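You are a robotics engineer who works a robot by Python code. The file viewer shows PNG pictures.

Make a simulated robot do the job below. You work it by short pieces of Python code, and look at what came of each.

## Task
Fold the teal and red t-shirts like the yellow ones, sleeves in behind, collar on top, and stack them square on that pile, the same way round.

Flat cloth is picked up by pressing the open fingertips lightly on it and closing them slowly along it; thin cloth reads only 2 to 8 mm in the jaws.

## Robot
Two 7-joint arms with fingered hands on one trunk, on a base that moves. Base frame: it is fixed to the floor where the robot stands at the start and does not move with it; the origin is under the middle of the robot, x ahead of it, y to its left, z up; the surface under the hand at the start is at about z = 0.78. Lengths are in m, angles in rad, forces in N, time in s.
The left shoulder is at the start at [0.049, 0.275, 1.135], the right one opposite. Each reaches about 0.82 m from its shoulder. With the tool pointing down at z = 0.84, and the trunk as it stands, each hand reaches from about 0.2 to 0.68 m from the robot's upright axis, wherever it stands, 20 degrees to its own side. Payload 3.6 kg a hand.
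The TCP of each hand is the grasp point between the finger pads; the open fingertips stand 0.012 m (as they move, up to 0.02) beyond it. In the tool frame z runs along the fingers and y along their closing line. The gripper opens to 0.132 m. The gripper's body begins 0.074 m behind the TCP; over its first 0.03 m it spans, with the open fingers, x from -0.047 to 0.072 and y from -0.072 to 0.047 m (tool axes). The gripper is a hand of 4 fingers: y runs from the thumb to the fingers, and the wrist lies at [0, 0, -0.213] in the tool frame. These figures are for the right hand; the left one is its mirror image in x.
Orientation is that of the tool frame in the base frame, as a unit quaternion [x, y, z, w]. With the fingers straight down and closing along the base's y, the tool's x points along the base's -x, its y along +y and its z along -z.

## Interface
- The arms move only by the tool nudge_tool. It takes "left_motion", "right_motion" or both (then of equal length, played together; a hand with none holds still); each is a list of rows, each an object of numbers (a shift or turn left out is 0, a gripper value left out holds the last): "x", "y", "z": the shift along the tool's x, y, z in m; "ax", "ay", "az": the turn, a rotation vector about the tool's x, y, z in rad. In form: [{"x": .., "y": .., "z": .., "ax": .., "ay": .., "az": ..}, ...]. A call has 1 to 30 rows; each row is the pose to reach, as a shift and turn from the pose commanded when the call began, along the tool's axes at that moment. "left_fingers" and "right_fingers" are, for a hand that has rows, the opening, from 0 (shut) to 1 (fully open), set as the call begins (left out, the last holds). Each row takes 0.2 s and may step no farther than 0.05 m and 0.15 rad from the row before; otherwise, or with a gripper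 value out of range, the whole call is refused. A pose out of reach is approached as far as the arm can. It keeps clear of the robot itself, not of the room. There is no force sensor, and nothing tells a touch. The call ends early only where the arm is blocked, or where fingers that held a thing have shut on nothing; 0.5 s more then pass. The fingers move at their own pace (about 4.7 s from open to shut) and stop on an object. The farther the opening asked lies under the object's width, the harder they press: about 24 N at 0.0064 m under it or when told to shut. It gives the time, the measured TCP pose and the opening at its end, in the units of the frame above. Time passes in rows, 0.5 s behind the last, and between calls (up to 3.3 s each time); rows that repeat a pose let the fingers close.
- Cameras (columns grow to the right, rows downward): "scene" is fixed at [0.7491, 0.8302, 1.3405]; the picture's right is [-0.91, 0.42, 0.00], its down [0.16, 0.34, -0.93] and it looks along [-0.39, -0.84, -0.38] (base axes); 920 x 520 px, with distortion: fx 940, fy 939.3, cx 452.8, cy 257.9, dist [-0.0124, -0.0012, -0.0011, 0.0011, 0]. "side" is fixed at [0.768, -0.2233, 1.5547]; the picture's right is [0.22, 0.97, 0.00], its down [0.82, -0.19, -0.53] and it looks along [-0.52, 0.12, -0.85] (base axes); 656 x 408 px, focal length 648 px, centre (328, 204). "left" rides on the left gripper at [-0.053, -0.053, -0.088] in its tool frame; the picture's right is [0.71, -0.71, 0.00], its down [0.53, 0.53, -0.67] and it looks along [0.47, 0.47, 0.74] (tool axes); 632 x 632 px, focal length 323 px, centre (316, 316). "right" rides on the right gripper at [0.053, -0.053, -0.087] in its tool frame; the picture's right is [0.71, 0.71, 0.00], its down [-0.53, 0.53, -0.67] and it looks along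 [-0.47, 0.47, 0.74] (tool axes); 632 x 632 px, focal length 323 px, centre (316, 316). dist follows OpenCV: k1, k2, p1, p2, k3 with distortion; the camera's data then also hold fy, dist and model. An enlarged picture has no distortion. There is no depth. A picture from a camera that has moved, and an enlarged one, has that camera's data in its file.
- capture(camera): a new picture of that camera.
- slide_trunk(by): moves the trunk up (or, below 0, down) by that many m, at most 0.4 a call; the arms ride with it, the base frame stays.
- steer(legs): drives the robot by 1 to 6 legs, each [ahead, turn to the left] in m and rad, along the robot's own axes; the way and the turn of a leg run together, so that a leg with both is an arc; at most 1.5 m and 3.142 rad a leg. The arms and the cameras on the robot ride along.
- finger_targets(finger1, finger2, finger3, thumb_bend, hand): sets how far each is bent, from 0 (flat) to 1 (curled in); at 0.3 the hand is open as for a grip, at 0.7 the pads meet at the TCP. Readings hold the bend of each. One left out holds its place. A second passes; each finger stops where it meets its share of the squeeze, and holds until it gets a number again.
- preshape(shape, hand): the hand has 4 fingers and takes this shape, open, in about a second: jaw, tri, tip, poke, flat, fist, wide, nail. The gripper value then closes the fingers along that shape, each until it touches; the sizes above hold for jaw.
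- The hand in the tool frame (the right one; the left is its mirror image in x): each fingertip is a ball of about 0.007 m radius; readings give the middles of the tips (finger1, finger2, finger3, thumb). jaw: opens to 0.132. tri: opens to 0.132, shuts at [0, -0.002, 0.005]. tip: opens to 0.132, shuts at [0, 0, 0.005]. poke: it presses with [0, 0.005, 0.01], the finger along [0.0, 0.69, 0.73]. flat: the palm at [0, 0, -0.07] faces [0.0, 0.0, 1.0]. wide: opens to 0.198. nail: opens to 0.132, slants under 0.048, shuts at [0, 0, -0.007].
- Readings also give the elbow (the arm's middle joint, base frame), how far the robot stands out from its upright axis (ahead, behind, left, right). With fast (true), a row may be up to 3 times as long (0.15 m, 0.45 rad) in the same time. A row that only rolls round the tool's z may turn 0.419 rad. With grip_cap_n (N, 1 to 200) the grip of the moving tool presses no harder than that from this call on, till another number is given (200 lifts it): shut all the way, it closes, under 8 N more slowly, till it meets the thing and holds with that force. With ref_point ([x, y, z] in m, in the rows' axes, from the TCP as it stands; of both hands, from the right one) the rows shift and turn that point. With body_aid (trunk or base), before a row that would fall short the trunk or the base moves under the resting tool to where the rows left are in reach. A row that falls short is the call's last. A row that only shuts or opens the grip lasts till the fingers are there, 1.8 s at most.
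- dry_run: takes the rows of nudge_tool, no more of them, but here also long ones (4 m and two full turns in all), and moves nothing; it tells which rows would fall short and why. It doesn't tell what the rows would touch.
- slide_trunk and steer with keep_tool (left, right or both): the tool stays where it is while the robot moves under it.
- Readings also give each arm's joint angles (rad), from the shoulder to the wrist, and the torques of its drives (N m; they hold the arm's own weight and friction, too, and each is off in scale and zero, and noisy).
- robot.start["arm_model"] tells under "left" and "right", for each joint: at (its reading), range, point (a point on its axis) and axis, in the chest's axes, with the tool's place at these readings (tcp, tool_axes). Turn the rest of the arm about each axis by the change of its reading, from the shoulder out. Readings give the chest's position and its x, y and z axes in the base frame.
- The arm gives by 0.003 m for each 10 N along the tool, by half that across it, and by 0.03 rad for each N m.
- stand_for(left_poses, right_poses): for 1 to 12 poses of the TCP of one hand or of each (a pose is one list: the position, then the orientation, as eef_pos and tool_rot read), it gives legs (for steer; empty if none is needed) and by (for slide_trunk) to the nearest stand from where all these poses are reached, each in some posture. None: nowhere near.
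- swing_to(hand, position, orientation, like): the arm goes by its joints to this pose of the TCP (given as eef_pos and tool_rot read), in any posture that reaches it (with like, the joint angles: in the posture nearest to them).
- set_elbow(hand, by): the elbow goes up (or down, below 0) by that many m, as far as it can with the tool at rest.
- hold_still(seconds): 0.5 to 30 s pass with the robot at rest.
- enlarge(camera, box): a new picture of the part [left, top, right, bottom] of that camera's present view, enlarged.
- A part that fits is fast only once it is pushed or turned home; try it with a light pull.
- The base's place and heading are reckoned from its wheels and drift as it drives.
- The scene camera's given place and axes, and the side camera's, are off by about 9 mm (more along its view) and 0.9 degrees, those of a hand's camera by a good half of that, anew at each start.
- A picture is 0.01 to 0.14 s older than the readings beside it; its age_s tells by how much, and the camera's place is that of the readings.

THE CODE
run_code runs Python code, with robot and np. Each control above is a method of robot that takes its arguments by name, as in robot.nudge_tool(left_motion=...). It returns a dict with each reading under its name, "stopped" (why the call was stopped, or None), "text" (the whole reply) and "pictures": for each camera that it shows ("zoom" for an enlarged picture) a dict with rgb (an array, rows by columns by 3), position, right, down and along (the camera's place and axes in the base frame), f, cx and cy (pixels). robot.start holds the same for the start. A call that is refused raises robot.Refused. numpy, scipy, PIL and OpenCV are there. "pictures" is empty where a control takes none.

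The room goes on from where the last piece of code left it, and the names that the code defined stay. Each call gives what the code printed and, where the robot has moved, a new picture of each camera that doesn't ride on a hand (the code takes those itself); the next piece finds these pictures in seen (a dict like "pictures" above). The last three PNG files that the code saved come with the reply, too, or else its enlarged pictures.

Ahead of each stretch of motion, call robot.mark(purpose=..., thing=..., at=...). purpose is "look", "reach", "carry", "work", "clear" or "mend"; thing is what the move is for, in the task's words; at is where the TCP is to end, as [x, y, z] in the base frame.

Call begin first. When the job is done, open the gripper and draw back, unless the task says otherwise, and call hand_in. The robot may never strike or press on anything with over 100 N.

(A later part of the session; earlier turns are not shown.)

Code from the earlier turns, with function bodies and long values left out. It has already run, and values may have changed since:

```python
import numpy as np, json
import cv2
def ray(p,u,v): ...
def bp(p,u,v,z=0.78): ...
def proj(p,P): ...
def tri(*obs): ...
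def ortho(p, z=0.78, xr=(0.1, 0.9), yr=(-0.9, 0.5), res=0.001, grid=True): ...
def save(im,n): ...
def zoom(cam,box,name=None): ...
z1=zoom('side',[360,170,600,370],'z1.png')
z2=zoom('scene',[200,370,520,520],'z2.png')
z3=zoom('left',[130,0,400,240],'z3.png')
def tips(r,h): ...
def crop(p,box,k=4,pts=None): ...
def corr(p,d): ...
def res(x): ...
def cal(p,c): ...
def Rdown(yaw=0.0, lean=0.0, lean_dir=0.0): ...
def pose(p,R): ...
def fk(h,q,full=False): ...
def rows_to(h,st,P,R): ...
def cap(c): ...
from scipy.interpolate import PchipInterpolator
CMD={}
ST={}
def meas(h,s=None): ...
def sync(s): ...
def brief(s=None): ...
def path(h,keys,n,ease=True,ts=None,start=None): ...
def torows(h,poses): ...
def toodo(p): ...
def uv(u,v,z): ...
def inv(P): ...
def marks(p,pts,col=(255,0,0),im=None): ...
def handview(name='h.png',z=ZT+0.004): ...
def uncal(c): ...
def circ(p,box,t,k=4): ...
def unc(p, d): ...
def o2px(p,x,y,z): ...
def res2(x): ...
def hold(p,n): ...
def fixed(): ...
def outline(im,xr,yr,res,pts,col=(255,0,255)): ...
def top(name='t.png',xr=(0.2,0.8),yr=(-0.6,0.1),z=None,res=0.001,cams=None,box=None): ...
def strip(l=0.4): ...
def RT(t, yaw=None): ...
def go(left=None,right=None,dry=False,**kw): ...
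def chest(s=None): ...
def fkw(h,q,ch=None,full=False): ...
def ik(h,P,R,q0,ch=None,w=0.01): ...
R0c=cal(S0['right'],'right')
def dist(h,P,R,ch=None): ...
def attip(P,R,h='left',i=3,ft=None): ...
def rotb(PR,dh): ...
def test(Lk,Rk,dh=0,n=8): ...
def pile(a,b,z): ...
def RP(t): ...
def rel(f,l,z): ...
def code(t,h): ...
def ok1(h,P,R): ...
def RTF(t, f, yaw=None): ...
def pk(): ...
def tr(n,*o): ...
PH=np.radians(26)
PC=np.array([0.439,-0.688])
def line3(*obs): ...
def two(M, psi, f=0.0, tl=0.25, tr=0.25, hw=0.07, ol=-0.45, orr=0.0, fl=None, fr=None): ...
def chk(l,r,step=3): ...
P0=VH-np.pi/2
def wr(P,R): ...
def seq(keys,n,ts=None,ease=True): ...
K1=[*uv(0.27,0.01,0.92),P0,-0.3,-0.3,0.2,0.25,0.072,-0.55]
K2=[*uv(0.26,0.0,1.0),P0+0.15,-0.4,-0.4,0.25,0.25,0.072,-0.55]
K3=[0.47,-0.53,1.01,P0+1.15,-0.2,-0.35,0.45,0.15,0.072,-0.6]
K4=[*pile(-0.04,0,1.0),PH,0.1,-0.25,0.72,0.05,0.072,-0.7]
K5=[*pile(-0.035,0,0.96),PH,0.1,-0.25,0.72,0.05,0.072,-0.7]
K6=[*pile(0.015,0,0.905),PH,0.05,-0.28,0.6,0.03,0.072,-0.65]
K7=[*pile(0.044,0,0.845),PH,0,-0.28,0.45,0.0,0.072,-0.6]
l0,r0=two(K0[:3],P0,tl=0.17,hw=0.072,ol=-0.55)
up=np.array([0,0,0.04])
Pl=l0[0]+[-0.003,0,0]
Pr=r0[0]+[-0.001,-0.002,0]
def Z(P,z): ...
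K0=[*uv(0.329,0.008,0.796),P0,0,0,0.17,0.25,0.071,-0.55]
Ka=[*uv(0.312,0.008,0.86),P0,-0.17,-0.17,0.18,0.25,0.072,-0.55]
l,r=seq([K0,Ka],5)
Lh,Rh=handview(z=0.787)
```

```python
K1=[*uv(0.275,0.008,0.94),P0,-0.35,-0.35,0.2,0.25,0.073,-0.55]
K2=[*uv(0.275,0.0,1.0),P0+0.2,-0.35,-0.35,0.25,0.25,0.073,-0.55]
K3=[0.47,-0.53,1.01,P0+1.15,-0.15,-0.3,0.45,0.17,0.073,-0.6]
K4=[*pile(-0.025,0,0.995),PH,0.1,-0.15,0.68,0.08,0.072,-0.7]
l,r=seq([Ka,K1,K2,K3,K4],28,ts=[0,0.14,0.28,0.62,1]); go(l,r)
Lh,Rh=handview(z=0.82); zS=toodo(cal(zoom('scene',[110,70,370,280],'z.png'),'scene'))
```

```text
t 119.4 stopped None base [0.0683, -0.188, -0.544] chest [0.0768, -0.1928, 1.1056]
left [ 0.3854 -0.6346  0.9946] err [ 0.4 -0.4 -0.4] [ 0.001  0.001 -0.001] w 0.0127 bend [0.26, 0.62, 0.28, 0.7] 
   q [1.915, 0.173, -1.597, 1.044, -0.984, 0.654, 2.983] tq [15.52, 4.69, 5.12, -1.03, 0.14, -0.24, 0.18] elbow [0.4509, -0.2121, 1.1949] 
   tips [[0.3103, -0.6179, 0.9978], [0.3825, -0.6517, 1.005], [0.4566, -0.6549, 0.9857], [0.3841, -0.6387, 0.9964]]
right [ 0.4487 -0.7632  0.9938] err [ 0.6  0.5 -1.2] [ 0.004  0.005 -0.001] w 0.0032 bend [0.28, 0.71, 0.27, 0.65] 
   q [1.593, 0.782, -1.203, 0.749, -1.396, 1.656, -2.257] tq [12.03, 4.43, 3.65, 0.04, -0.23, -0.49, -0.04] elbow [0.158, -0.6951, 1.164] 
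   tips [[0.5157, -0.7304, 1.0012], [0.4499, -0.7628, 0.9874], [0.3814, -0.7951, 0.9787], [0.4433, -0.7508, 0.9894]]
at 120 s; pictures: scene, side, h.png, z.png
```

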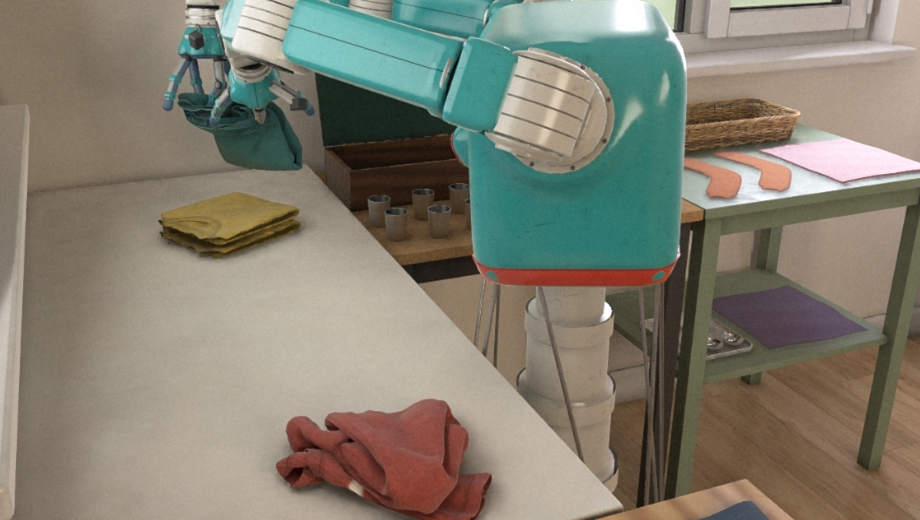

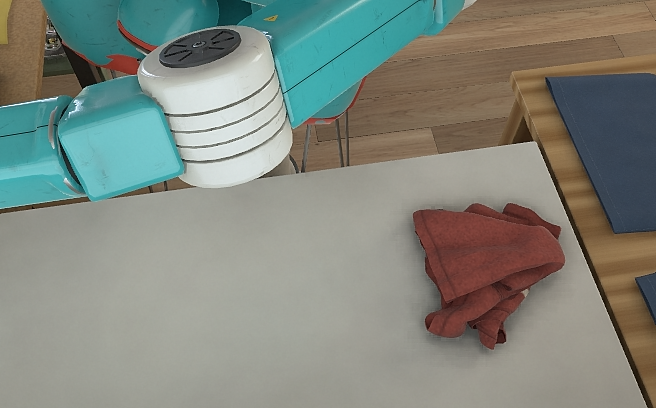

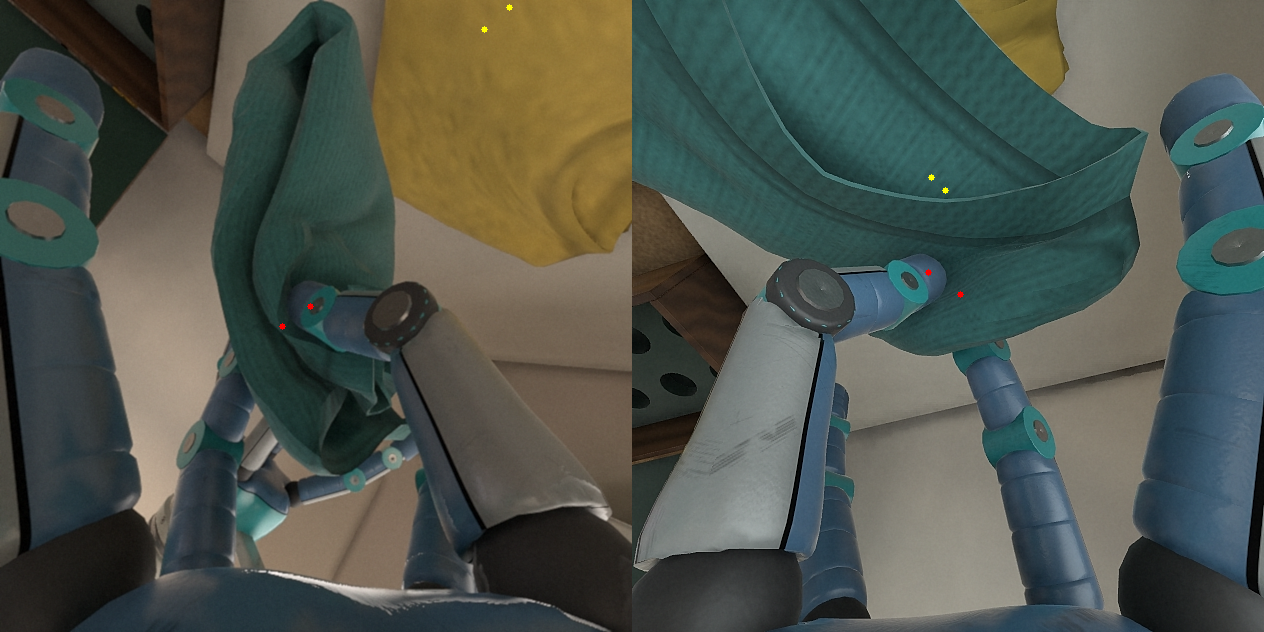

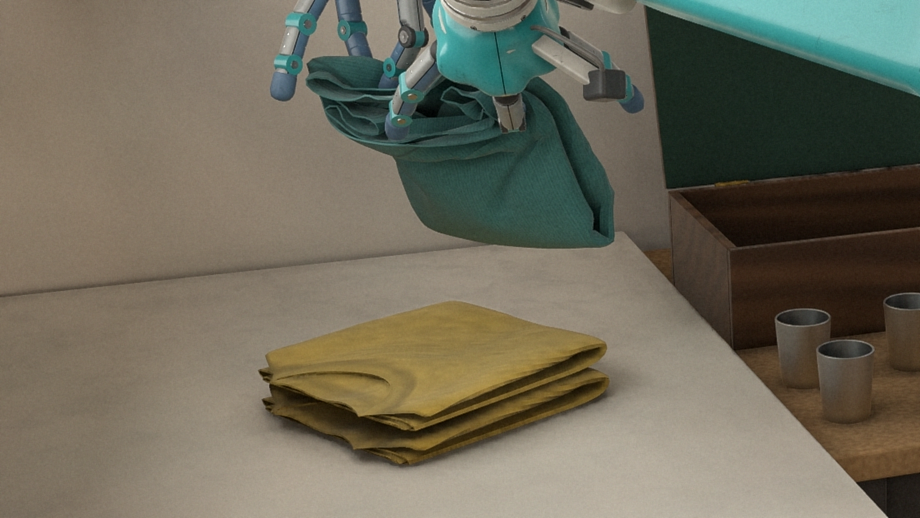

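```python
def pinv(P): d=np.array(P[:2])-PC; return np.array([d@[np.cos(PH),np.sin(PH)],d@[-np.sin(PH),np.cos(PH)],P[2]]).round(4)
X,e=tri((Lh,325,6),(zS,607,243)); print('fold left corner',pinv(X),e)
for z in (0.87,0.88,0.89): print(z,'fold right',pinv(bp(zS,432,226,z)),'left',pinv(bp(zS,607,243,z)))
print('pile: right shoulder',pinv(bp(Lh,540,265,0.814)),'rear edge',pinv(bp(Lh,386,5,0.816)),pinv(bp(Lh,373,100,0.816)),'right edge',pinv(bp(Lh,398,197,0.816)),'neck',pinv(bp(Lh,612,252,0.812)))
print('pile R cam',pinv(bp(Rh,1069-632,68,0.812)),pinv(bp(Rh,1056-632,0,0.812)))
print(pinv(tips(ST['s'],'left')[[1,3]].mean(0)),pinv(tips(ST['s'],'right')[[1,3]].mean(0)))
```

```text
fold left corner [-0.0871  0.0838  0.8874] [0.0012, 0.0012]
0.87 fold right [-0.0703 -0.087   0.87  ] left [-0.1241  0.0402  0.87  ]
0.88 fold right [-0.0495 -0.0596  0.88  ] left [-0.1021  0.0649  0.88  ]
0.89 fold right [-0.0286 -0.0322  0.89  ] left [-0.0801  0.0897  0.89  ]
pile: right shoulder [ 0.0844 -0.0889  0.814 ] rear edge [-0.0915  0.0519  0.816 ] [-0.0913 -0.0038  0.816 ] right edge [-0.0526 -0.084   0.816 ] neck [ 0.1106 -0.047   0.812 ]
pile R cam [ 0.0899 -0.0783  0.812 ] [ 0.103  -0.0443  0.812 ]
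[-0.0313  0.0629  1.0007] [-0.0233 -0.0651  0.9884]
at 120 s; pictures: none, as the robot has not moved
```

```python
K5=[*pile(-0.039,0.0,0.945),PH-0.05,0.12,-0.2,0.7,0.05,0.072,-0.7]
K6=[*pile(0.008,0,0.90),PH-0.02,0.05,-0.25,0.58,0.03,0.073,-0.65]
K7=[*pile(0.04,0,0.845),PH,0,-0.25,0.42,0.02,0.074,-0.6]
l,r=seq([K4,K5,K6,K7],15); print([dist('right',*p) for p in r][-3:],[dist('left',*p) for p in l][-3:]); go(l,r)
Lh,Rh=handview(z=0.82); zS=toodo(cal(zoom('scene',[130,130,330,280],'z.png'),'scene'))
```

```text
[0.586, 0.589, 0.591] [0.576, 0.58, 0.583]
DRY: left hand would fall short: row 14 (row 14: the arm would meet the robot's body; short by 0.006 m and 0.017 rad; another posture of the arm reaches the last pose; with body_aid the robot looks for a place from which the rows are in reach)
left fingertips at the last pose, as now bent (base frame): [[0.365, -0.594, 0.841], [0.439, -0.623, 0.849], [0.516, -0.616, 0.841], [0.441, -0.608, 0.846]]
right fingertips at the last pose, as now bent (base frame): [[0.574, -0.704, 0.86], [0.509, -0.737, 0.839], [0.442, -0.769, 0.822], [0.503, -0.725, 0.84]]
Traceback (most recent call last):
  File "code71", line 5, in <module>
    l,r=seq([K4,K5,K6,K7],15); print([dist('right',*p) for p in r][-3:],[dist('left',*p) for p in l][-3:]); go(l,r)
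                                                                                                            ~~^^^^^
  File "code28", line 11, in go
    if not dry: raise RuntimeError('not in reach')
                ^^^^^^^^^^^^^^^^^^^^^^^^^^^^^^^^^^
RuntimeError: not in reach
at 120 s; pictures: scene, side
```

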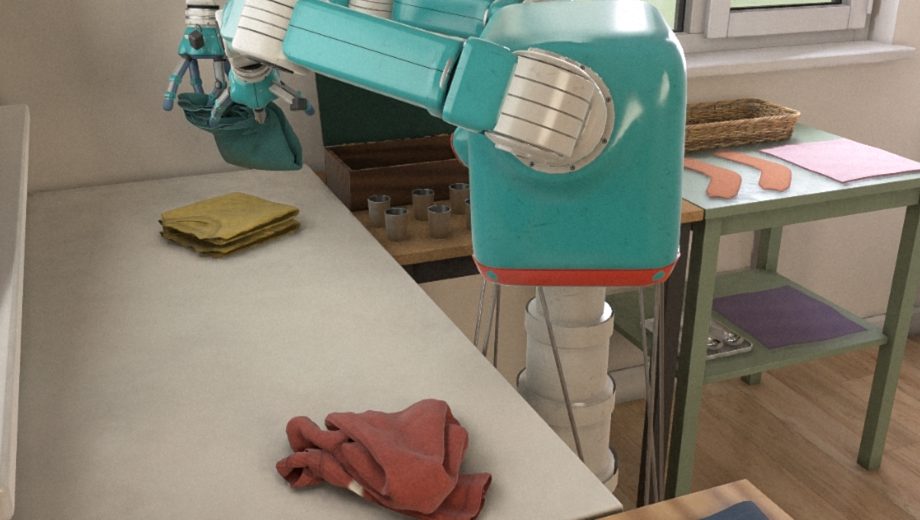

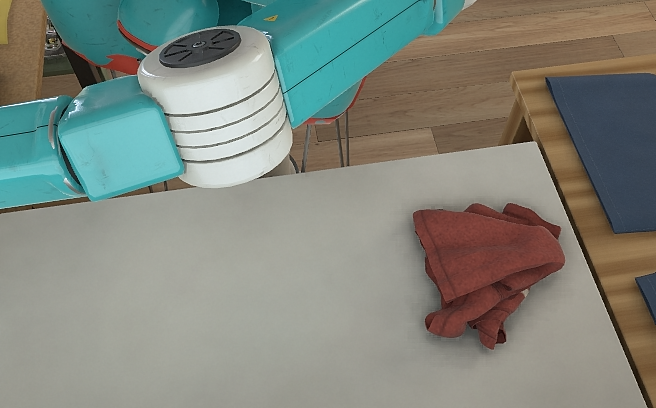

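```python
K6=[*pile(0.008,0,0.90),PH-0.02,0.05,-0.25,0.62,0.03,0.073,-0.66]
K7=[*pile(0.04,0,0.845),PH,0,-0.25,0.53,0.02,0.074,-0.63]
l,r=seq([K4,K5,K6,K7],15); go(l,r)
Lh,Rh=handview(z=0.82); zS=toodo(cal(zoom('scene',[130,130,330,280],'z.png'),'scene'))
```

```text
t 123.8 stopped None base [0.0683, -0.188, -0.544] chest [0.0756, -0.1917, 1.1057]
left [ 0.4418 -0.6035  0.8453] err [-0.7  0.5  0.3] [-0.001 -0.003 -0.002] w 0.012 bend [0.26, 0.63, 0.28, 0.7] 
   q [1.747, 0.058, -1.805, 0.88, -1.051, 0.661, 2.941] tq [15.13, 4.3, 4.1, -1.44, 0.17, 0.17, 0.15] elbow [0.4461, -0.2251, 1.1269] 
   tips [[0.3658, -0.5916, 0.8419], [0.439, -0.6224, 0.8519], [0.5149, -0.618, 0.842], [0.4406, -0.6079, 0.8461]]
right [ 0.5063 -0.7357  0.8528] err [-1.1  1.3  7.8] [-0.015  0.022 -0.002] w 0.0035 bend [0.28, 0.71, 0.21, 0.65] 
   q [1.421, 0.555, -1.222, 0.585, -1.475, 1.328, -2.302] tq [7.1, 3.01, 1.17, -0.15, 0.1, -1.12, -0.01] elbow [0.1951, -0.6609, 1.088] 
   tips [[0.5727, -0.7033, 0.8659], [0.5081, -0.7355, 0.8465], [0.4346, -0.7699, 0.8339], [0.5015, -0.7234, 0.8475]]
at 126 s; pictures: scene, side, h.png, z.png
```

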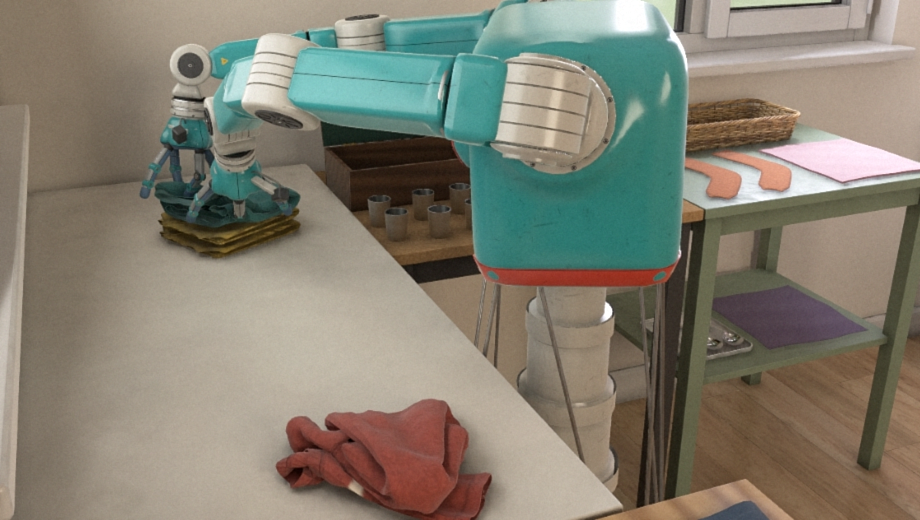

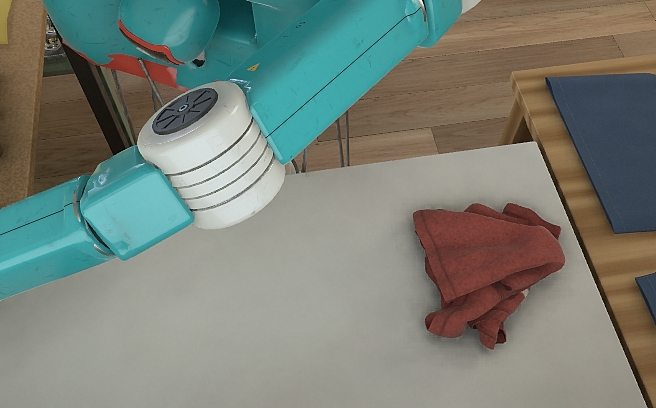

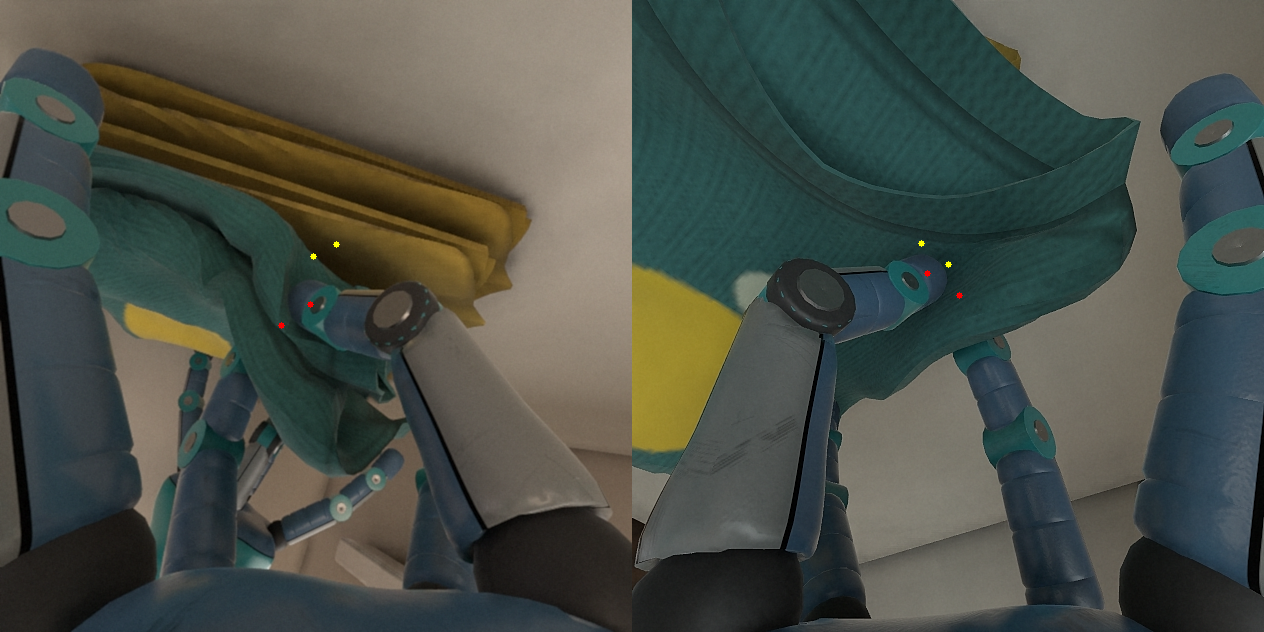

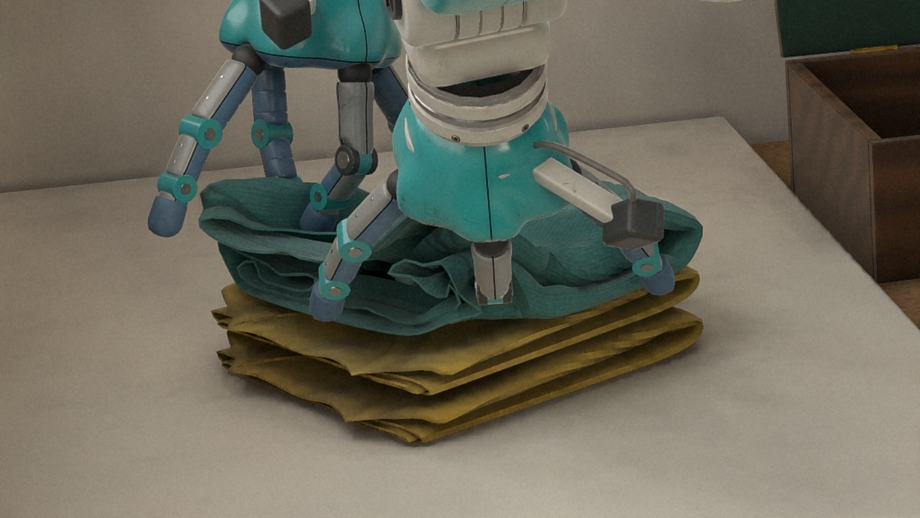

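```python
robot.mark(purpose="clear",thing="folded teal t-shirt on the pile",at=list(pile(0.03,0.14,0.90)))
Rl,Rr=CMD['left'][1],CMD['right'][1]
go(hold(path('left',[(pile(0.04,0.079,0.844),Rl)],3),2),hold(path('right',[(pile(0.04,-0.08,0.848),Rr)],3),2),lf=0.25,rf=0.22,quiet=True)
print([pinv(t) for t in tips(ST['s'],'left')],[pinv(t) for t in tips(ST['s'],'right')])
(_,Rl2),_=two([0,0,0],PH,tl=0.35,ol=-0.63)
pl=path('left',[attip(pile(0.035,0.085,0.84),Rl2,'left',1),attip(pile(0.035,0.11,0.842),Rl2,'left',1),attip(pile(0.02,0.14,0.91),Rl2,'left',1)],12,ts=[0.3,0.5,1])
pr=path('right',[attip(pile(0.038,-0.085,0.841),Rr,'right',3),attip(pile(0.032,-0.105,0.843),Rr,'right',3),attip(pile(-0.0,-0.10,0.92),Rr,'right',3)],12,ts=[0.3,0.5,1])
print(max(dist('right',*p) for p in pr),max(dist('left',*p) for p in pl))
go(pl,pr)
Lh,Rh=handview(z=0.83); zS=toodo(cal(zoom('scene',[130,130,330,280],'z.png'),'scene'))
def pbox(): return [pile(-.091,-.084,0),pile(-.091,.084,0),pile(.087,.084,0),pile(.087,-.084,0)]
top(box=pbox(),yr=(-0.87,-0.5),xr=(0.26,0.62),z=0.832,res=0.0006,cams=[Lh,Rh])
```

```text
[array([-0.0347,  0.1393,  0.8515]), array([0.0255, 0.0607, 0.8507]), array([0.1202, 0.0266, 0.8531]), array([0.0504, 0.0929, 0.8268])] [array([ 0.1299, -0.0796,  0.8799]), array([ 0.041 , -0.1011,  0.8424]), array([-0.0601, -0.0795,  0.8363]), array([ 0.0415, -0.0562,  0.8429])]
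0.633 0.566
DRY: left hand would fall short: row 7, 8, 9, 10, 11, 12 (row 7: the arm would meet the robot's body; short by 0.009 m and 0.0 rad; another posture of the arm reaches the last pose; with body_aid the robot looks for a place from which the rows are in reach)
right hand would fall short: row 3, 4, 5, 6, 7, 8, 9, 10, 11, 12 (row 3: the arm is stretched; short by 0.009 m and 0.0 rad; the last pose is in reach with the trunk moved by -0.1 m; with body_aid the robot looks for a place from which the rows are in reach)
left fingertips at the last pose, as now bent (base frame): [[0.307, -0.51, 0.915], [0.396, -0.552, 0.91], [0.495, -0.543, 0.917], [0.403, -0.509, 0.894]]
right fingertips at the last pose, as now bent (base frame): [[0.573, -0.76, 0.956], [0.503, -0.819, 0.92], [0.402, -0.844, 0.913], [0.483, -0.778, 0.92]]
Traceback (most recent call last):
  File "code73", line 10, in <module>
    go(pl,pr)
    ~~^^^^^^^
  File "code28", line 11, in go
    if not dry: raise RuntimeError('not in reach')
                ^^^^^^^^^^^^^^^^^^^^^^^^^^^^^^^^^^
RuntimeError: not in reach
at 129 s; pictures: scene, side
```

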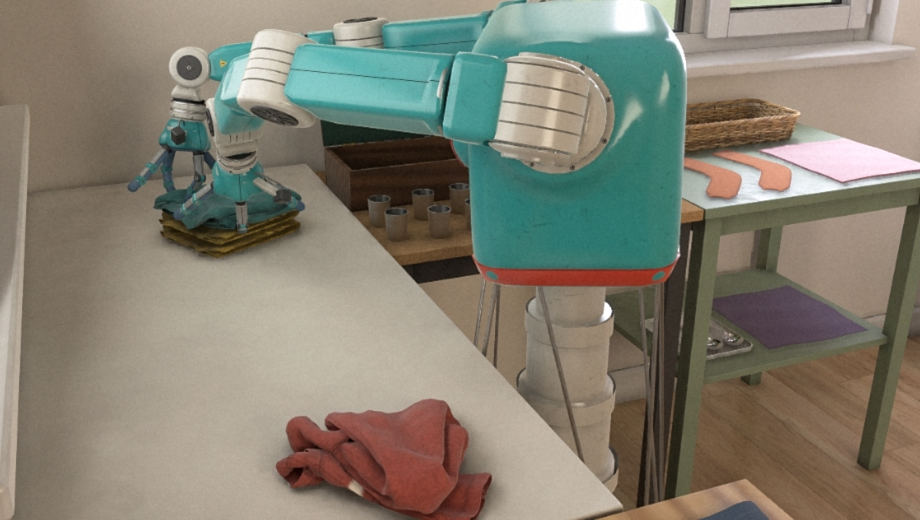

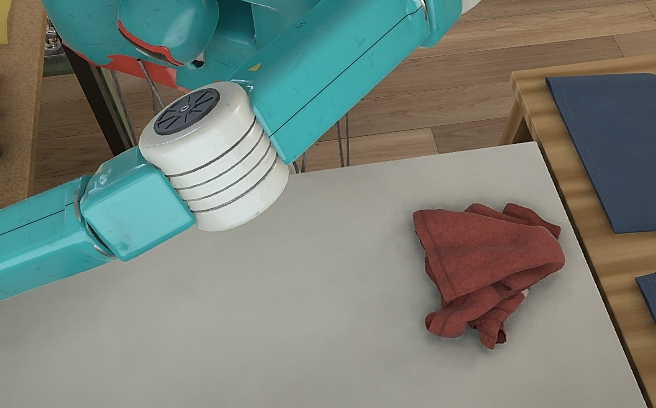

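```python
(_,Rl2),(_,Rr2)=two([0,0,0],PH,tl=0.42,ol=-0.7,tr=-0.2,fl=0,fr=-0.2)
(_,Rl3),(_,Rr3)=two([0,0,0],PH,tl=0.42,ol=-0.85,tr=-0.32,fl=0,fr=-0.17)
pl=path('left',[attip(pile(0.035,0.085,0.841),Rl2,'left',1),attip(pile(0.04,0.11,0.842),Rl2,'left',1),attip(pile(0.045,0.15,0.91),Rl3,'left',1)],12,ts=[0.3,0.5,1])
pr=path('right',[attip(pile(0.038,-0.082,0.841),Rr2,'right',3),attip(pile(0.032,-0.103,0.843),Rr3,'right',3),attip(pile(0.01,-0.10,0.91),Rr3,'right',3)],12,ts=[0.3,0.5,1])
print([dist('right',*p) for p in pr],max(dist('left',*p) for p in pl))
go(pl,pr,dry=True)
Lh,Rh=handview(z=0.83); zS=toodo(cal(zoom('scene',[130,130,330,280],'z.png'),'scene'))
```

```text
[0.593, 0.589, 0.585, 0.581, 0.579, 0.577, 0.576, 0.574, 0.57, 0.565, 0.561, 0.558] 0.564
DRY: every row is in reach
left fingertips at the last pose, as now bent (base frame): [[0.337, -0.471, 0.913], [0.414, -0.533, 0.91], [0.513, -0.544, 0.915], [0.43, -0.493, 0.891]]
right fingertips at the last pose, as now bent (base frame): [[0.58, -0.75, 0.946], [0.508, -0.813, 0.925], [0.406, -0.833, 0.918], [0.492, -0.774, 0.91]]
at 129 s; pictures: scene, side, h.png, z.png
```

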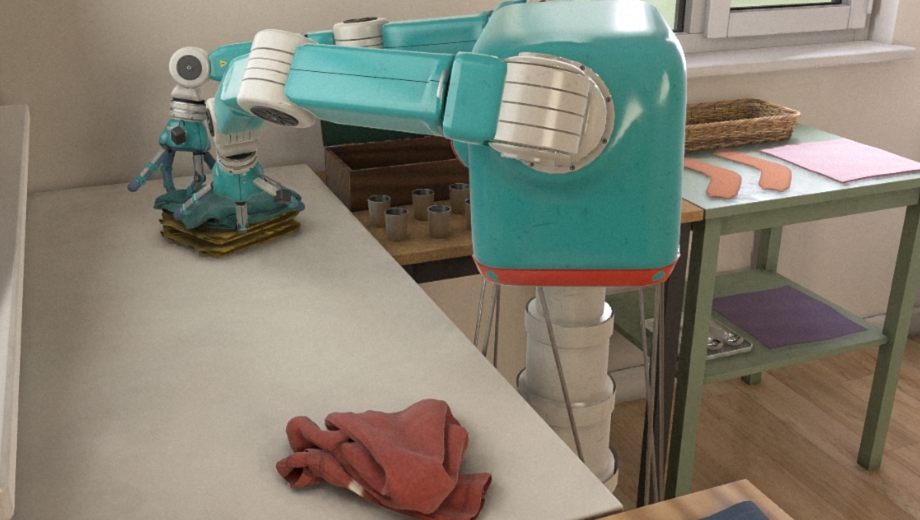

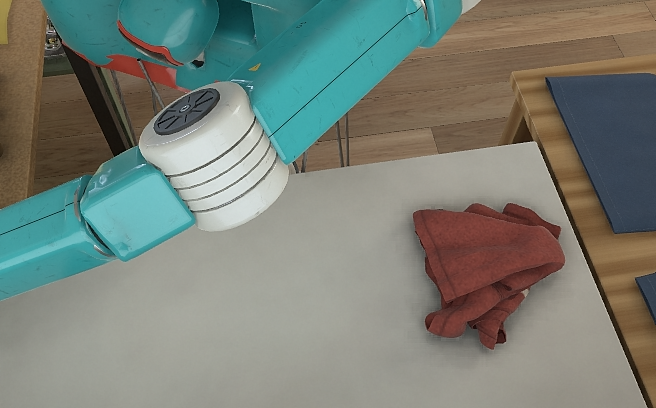

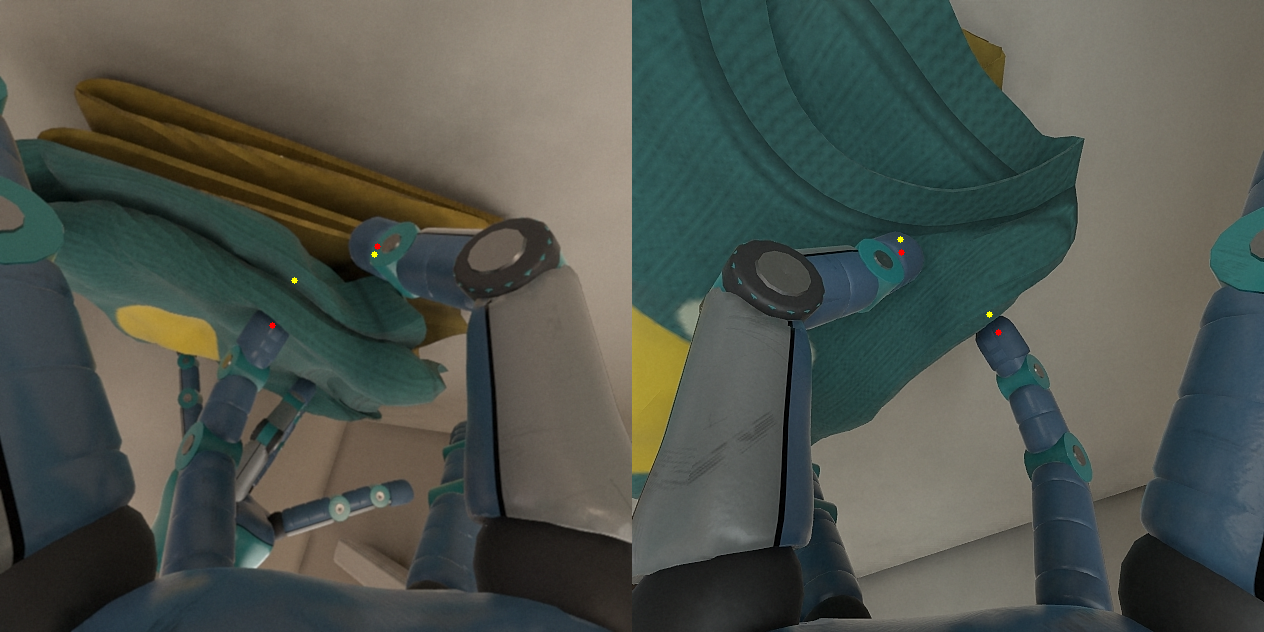

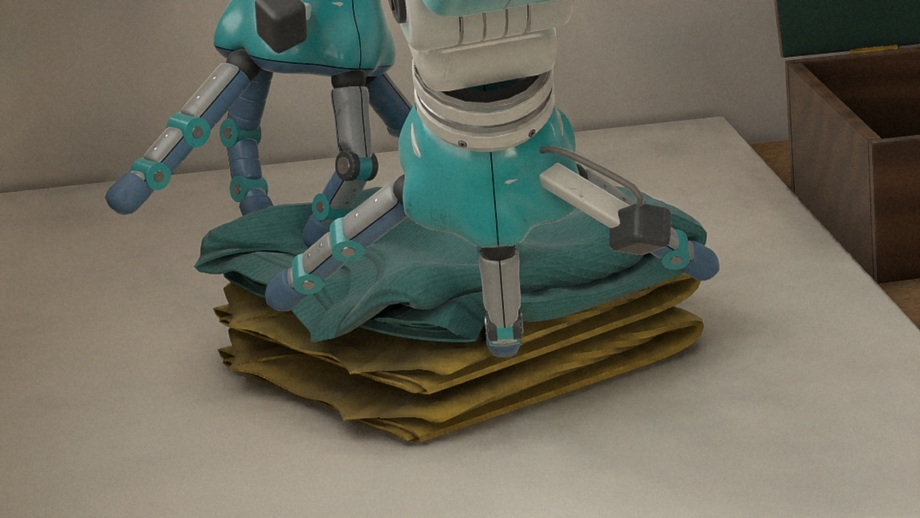

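```python
pl=path('left',[attip(pile(0.028,0.062,0.842),Rl2,'left',1),attip(pile(0.035,0.10,0.841),Rl2,'left',1),attip(pile(0.045,0.15,0.93),Rl3,'left',1)],12,ts=[0.2,0.55,1])
pr=path('right',[(pile(0.035,-0.08,0.88),Rr),(pile(0.0,-0.07,0.95),Rr)],12)
go(pl,pr,quiet=True)
Lh,Rh=handview(z=0.83); zS=toodo(cal(zoom('scene',[130,150,330,280],'z.png'),'scene'))
def pbox(): return [pile(-.091,-.084,0),pile(-.091,.084,0),pile(.087,.084,0),pile(.087,-.084,0)]
top(box=pbox(),yr=(-0.87,-0.5),xr=(0.26,0.62),z=0.835,res=0.0006,cams=[Lh,Rh])
```

```text
at 132 s; pictures: scene, side, h.png, z.png, t.png
```

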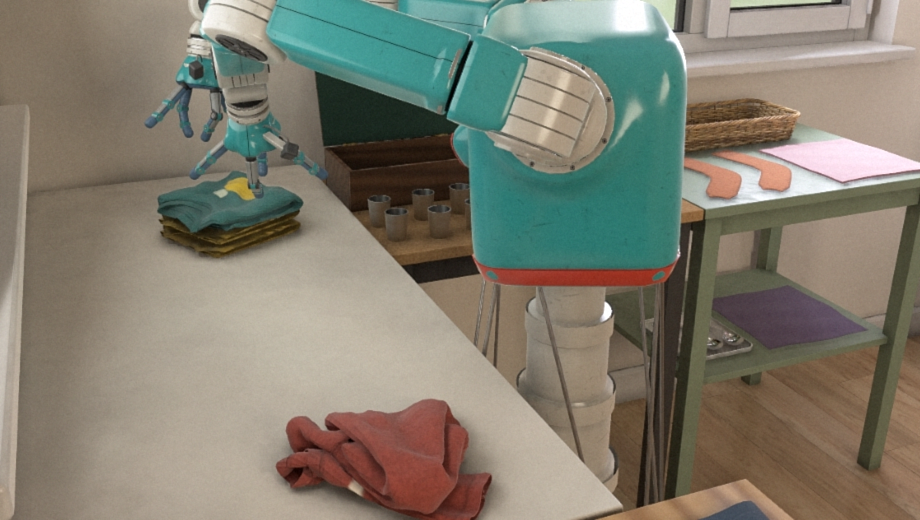

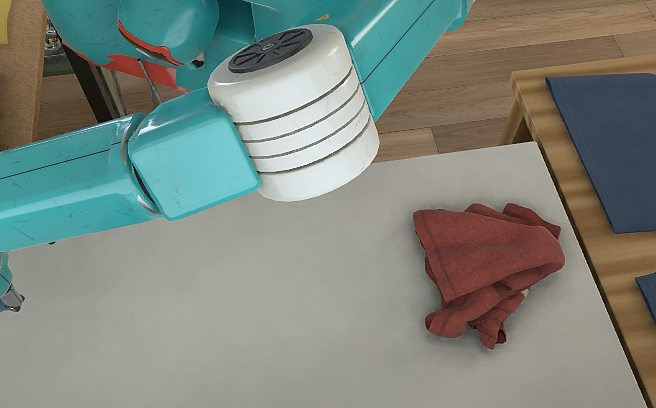

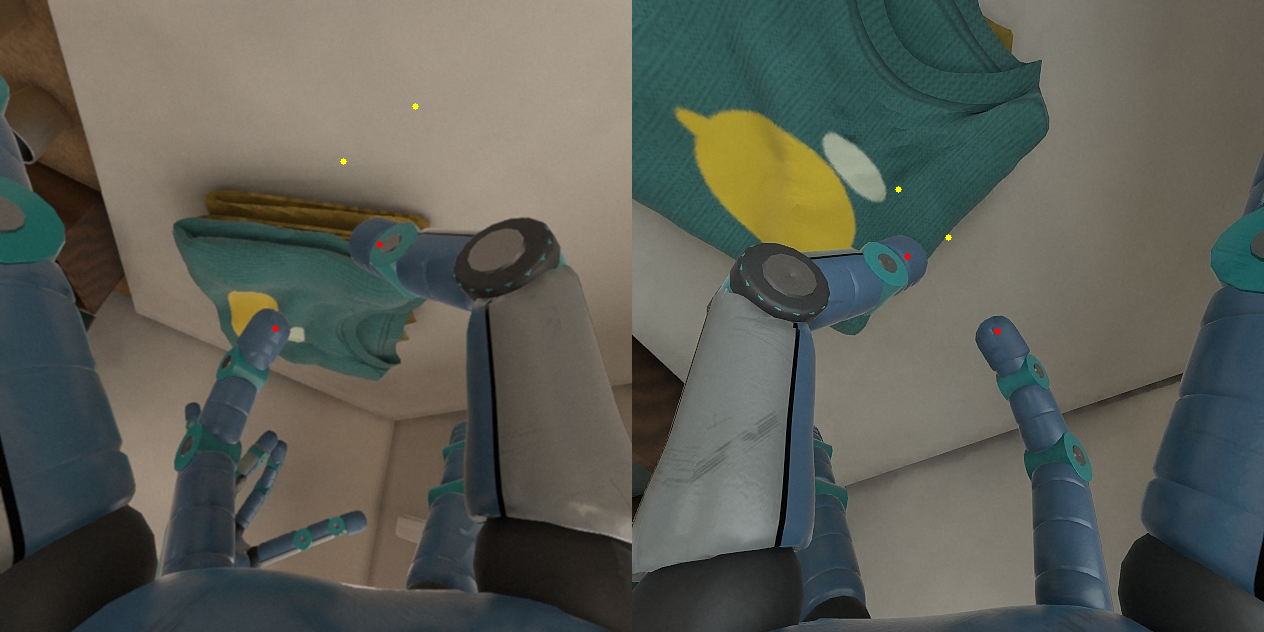

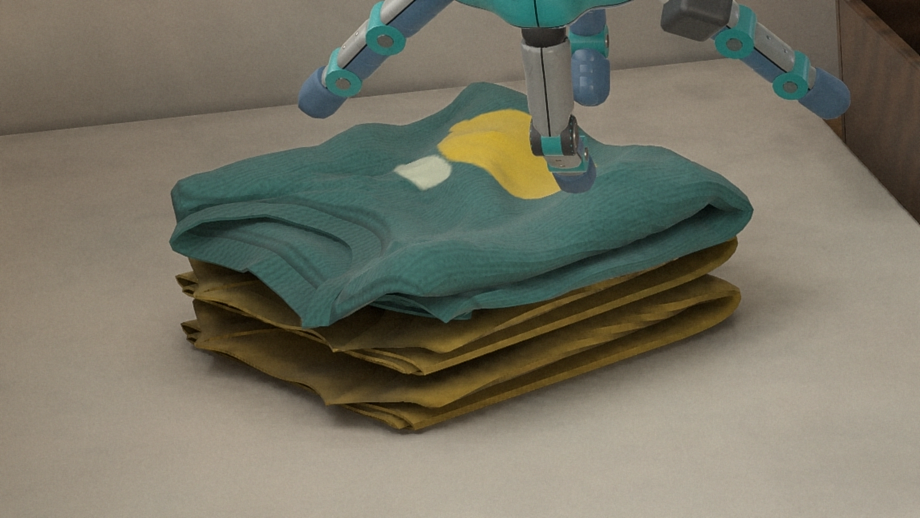

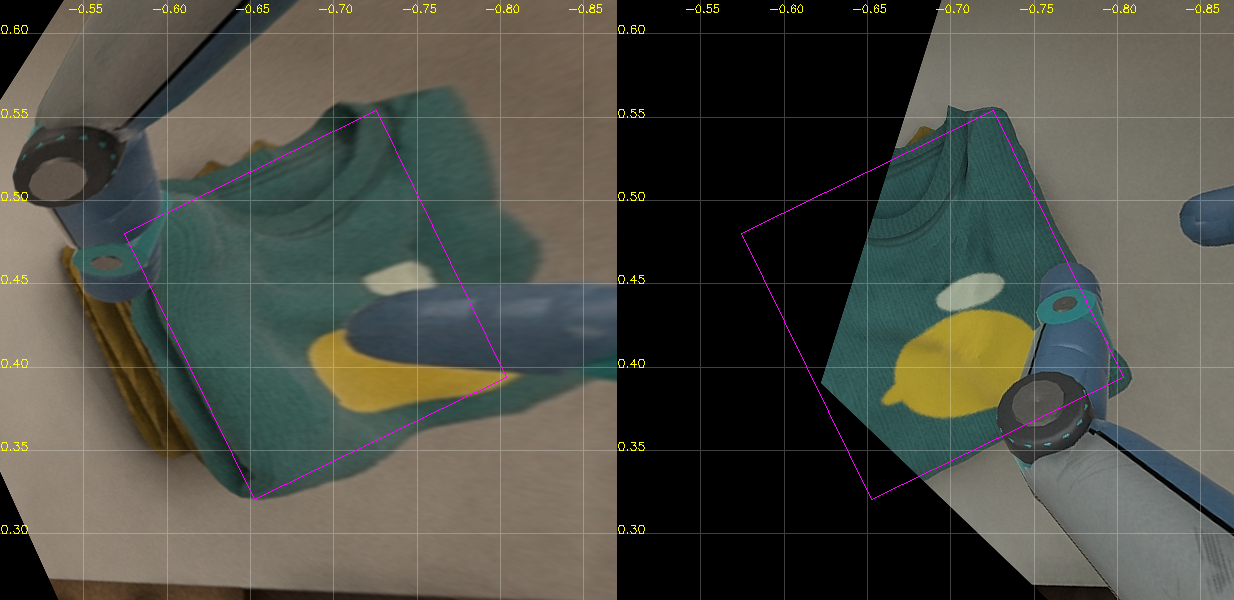

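```python
HD=ST['s']['robot x, y, heading'][2]
robot.mark(purpose="reach",thing="red t-shirt",at=[0.42,-0.08,0.97])
pl=path('left',[(rel(0.45,0.0,0.97),Rdown(1.7,0.15,-1.5)),(rel(0.41,0.09,0.98),Rdown(0.7)),(rel(0.38,0.14,0.97),Rdown(HD+0.2))],27,ts=[0.33,0.66,1],ease=False)
pr=path('right',[(rel(0.54,-0.24,0.99),Rdown(2.7)),(rel(0.47,-0.17,0.99),Rdown(1.8)),(rel(0.42,-0.12,0.98),Rdown(HD+1.5))],27,ts=[0.33,0.66,1],ease=False)
go(pl,pr,lf=0.3,rf=0.3,quiet=True)
sync(robot.steer(legs=[[0,0.53]])); brief()
Lh,Rh=handview(z=0.82)
```

```text
t 140.2 stopped None base [0.0684, -0.2144, -0.025] chest [0.0764, -0.2139, 1.105]
left [ 0.4498 -0.0803  0.9702] err [0. 0. 0.] [0. 0. 0.] w 0.039 bend [0.06, 0.58, 0.05, 0.58] 
   q [1.813, 0.97, -1.484, 2.058, -1.29, 1.384, 0.049] tq [12.07, 1.96, 5.47, -1.89, -0.06, 0.04, 0.05] elbow [0.384, 0.1991, 1.23] 
   tips [[0.5436, -0.0636, 0.9787], [0.4447, -0.0554, 0.9653], [0.3551, -0.0969, 0.9801], [0.4553, -0.1072, 0.9643]]
right [ 0.4853 -0.3412  0.9802] err [0. 0. 0.] [0. 0. 0.] w 0.038 bend [0.06, 0.58, 0.07, 0.59] 
   q [1.719, 0.846, -1.339, 1.847, -1.333, 1.529, 1.421] tq [10.13, 2.95, 5.11, -1.68, -0.05, -0.02, -0.1] elbow [0.389, -0.614, 1.201] 
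   tips [[0.4771, -0.4359, 0.9889], [0.4597, -0.3389, 0.975], [0.4928, -0.2476, 0.9881], [0.5114, -0.3431, 0.9743]]
at 140 s; pictures: scene, side, h.png
```

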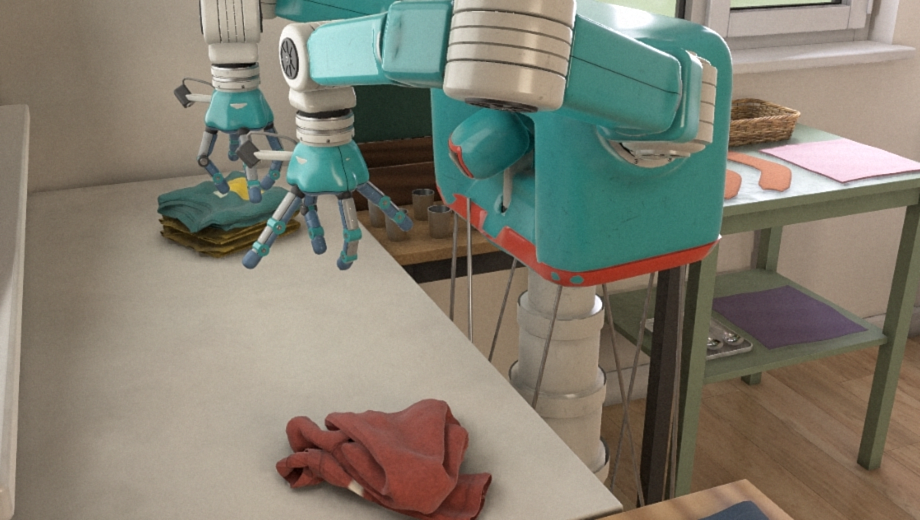

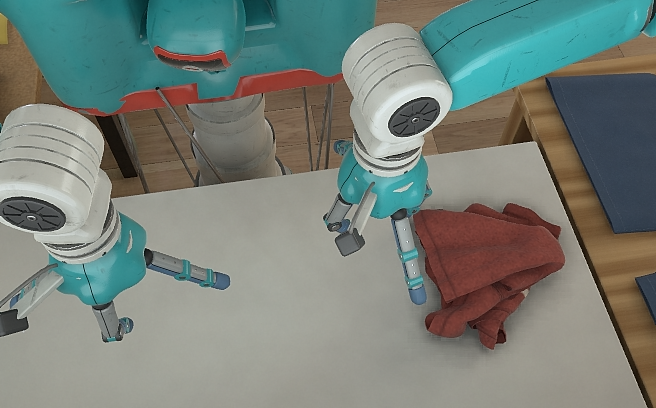

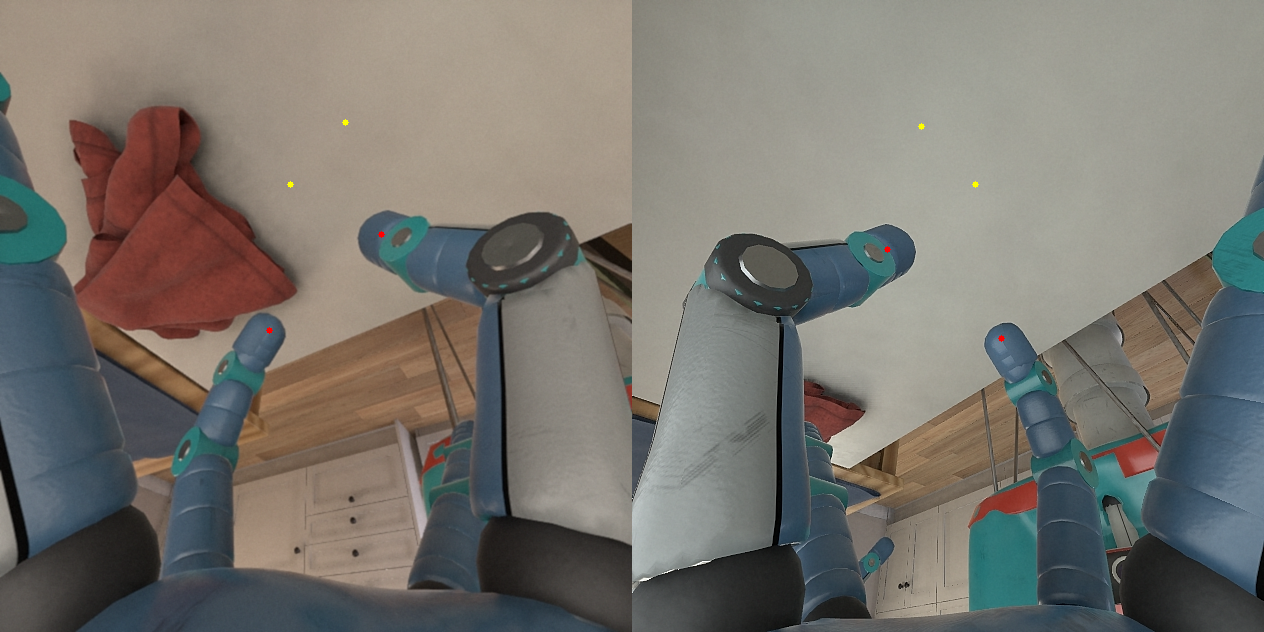

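```python
def bright(im,g=0.7): return (255*(im/255.)**g).astype(np.uint8)
zL=cal(zoom('left',[55,90,315,350]),'left'); save(bright(zL['rgb']),'a.png')
zD=toodo(cal(zoom('side',[390,190,590,360]),'side')); save(bright(cv2.resize(zD['rgb'],None,fx=1.6,fy=1.6,interpolation=cv2.INTER_CUBIC)),'b.png')
zR=cal(zoom('right',[160,360,260,460]),'right')
save(np.hstack([bright(crop(R0c,(350,305,510,425),5)[:600]),bright(zR['rgb'][:600])]),'c.png')
zS=toodo(cal(z2,'scene'))
```

```text
at 140 s; pictures: a.png, b.png, c.png
```

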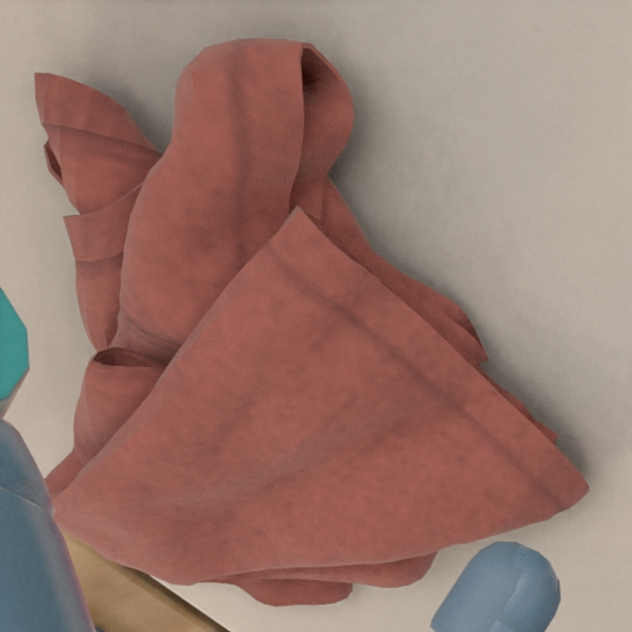

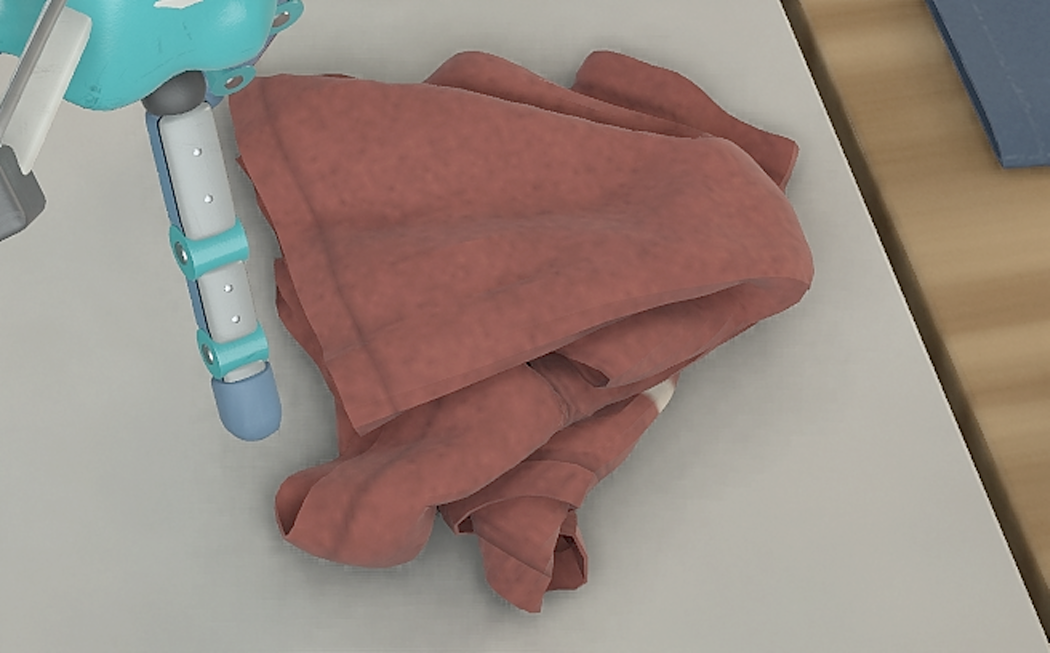

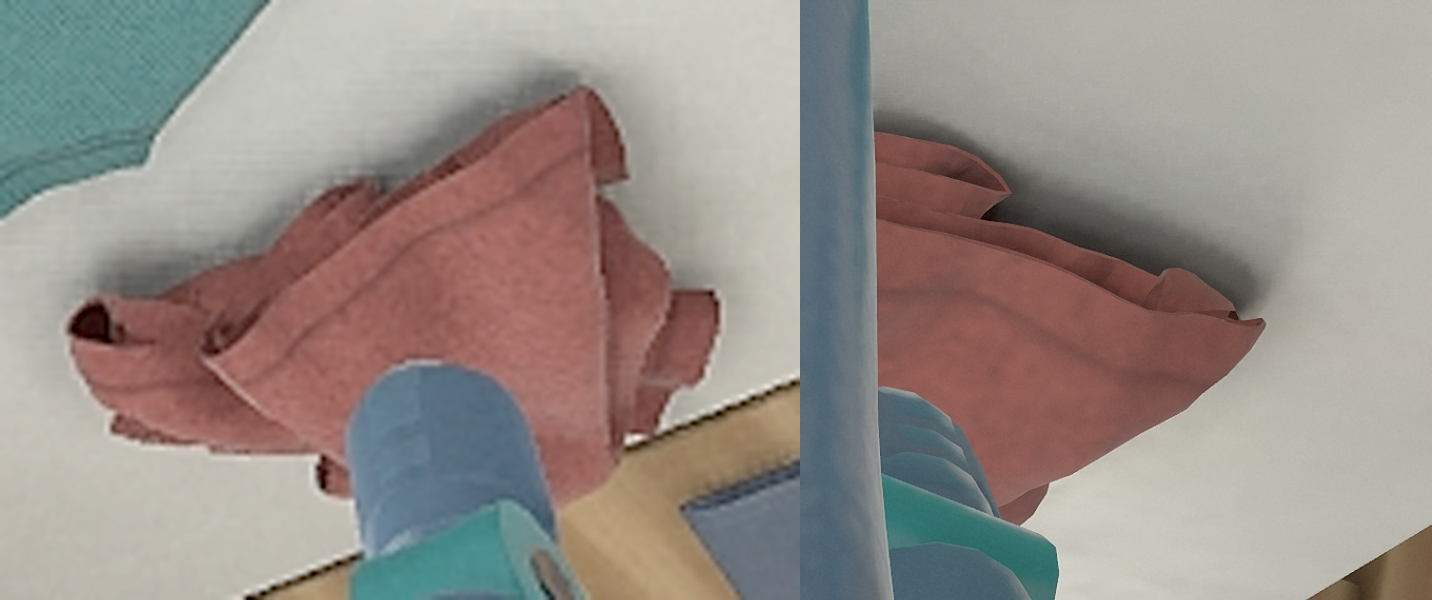

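```python
def t3(n,*o):
    X,r=tri(*o); print(n,X,r); return X
zD1=toodo(cal(z1,'side')); zL3=cal(z3,'left'); R0o=toodo(R0c); zL3=toodo(zL3)
t3('far end',(zL,297,207),(zD,357/1.6,433/1.6),(zS,360,195))
t3('near end',(zL,588,487),(zD1,192,90),(zR,465,322))
t3('near end b',(zL,588,487),(zL3,551,365),(R0o,350+582/5,305+88/5))
t3('A corner',(zL,487,358),(zR,208,192),(zD,278/1.6,260/1.6))
t3('B end',(zL3,445,435),(R0o,350+627/5,305+178/5))
t3('under curl',(zL,556,437),(zR,362,272),(zD,238/1.6,158/1.6))
t3('tube tip',(zL,303,43),(zD,287/1.6,540/1.6))
t3('apex',(zL,55,510),(zD,812/1.6,280/1.6))
t3('collar tip',(zL,36,74),(zD,540/1.6,612/1.6),(zS,262,413))
t3('hem mid',(zL,450,340),(zR,160,236))
```

```text
far end [0.4956 0.0025 0.8215] [0.0019, 0.0028, 0.0011]
near end [0.3557 0.0057 0.7992] [0.0013, 0.0021, 0.0013]
near end b [0.3515 0.0068 0.7961] [0.0023, 0.0023, 0.0017]
A corner [0.4205 0.0037 0.7941] [0.0013, 0.0004, 0.0017]
B end [0.3608 0.0656 0.7872] [0.0004, 0.0004]
under curl [3.833e-01 3.000e-04 8.011e-01] [0.0017, 0.0002, 0.0016]
tube tip [ 0.5205 -0.0235  0.8012] [0.0015, 0.0015]
apex [0.4751 0.1674 0.8178] [0.0022, 0.0022]
collar tip [0.5553 0.0555 0.78  ] [0.0062, 0.0031, 0.0055]
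hem mid [0.4314 0.0029 0.8084] [0.0044, 0.0044]
at 140 s; pictures: none, as the robot has not moved
```

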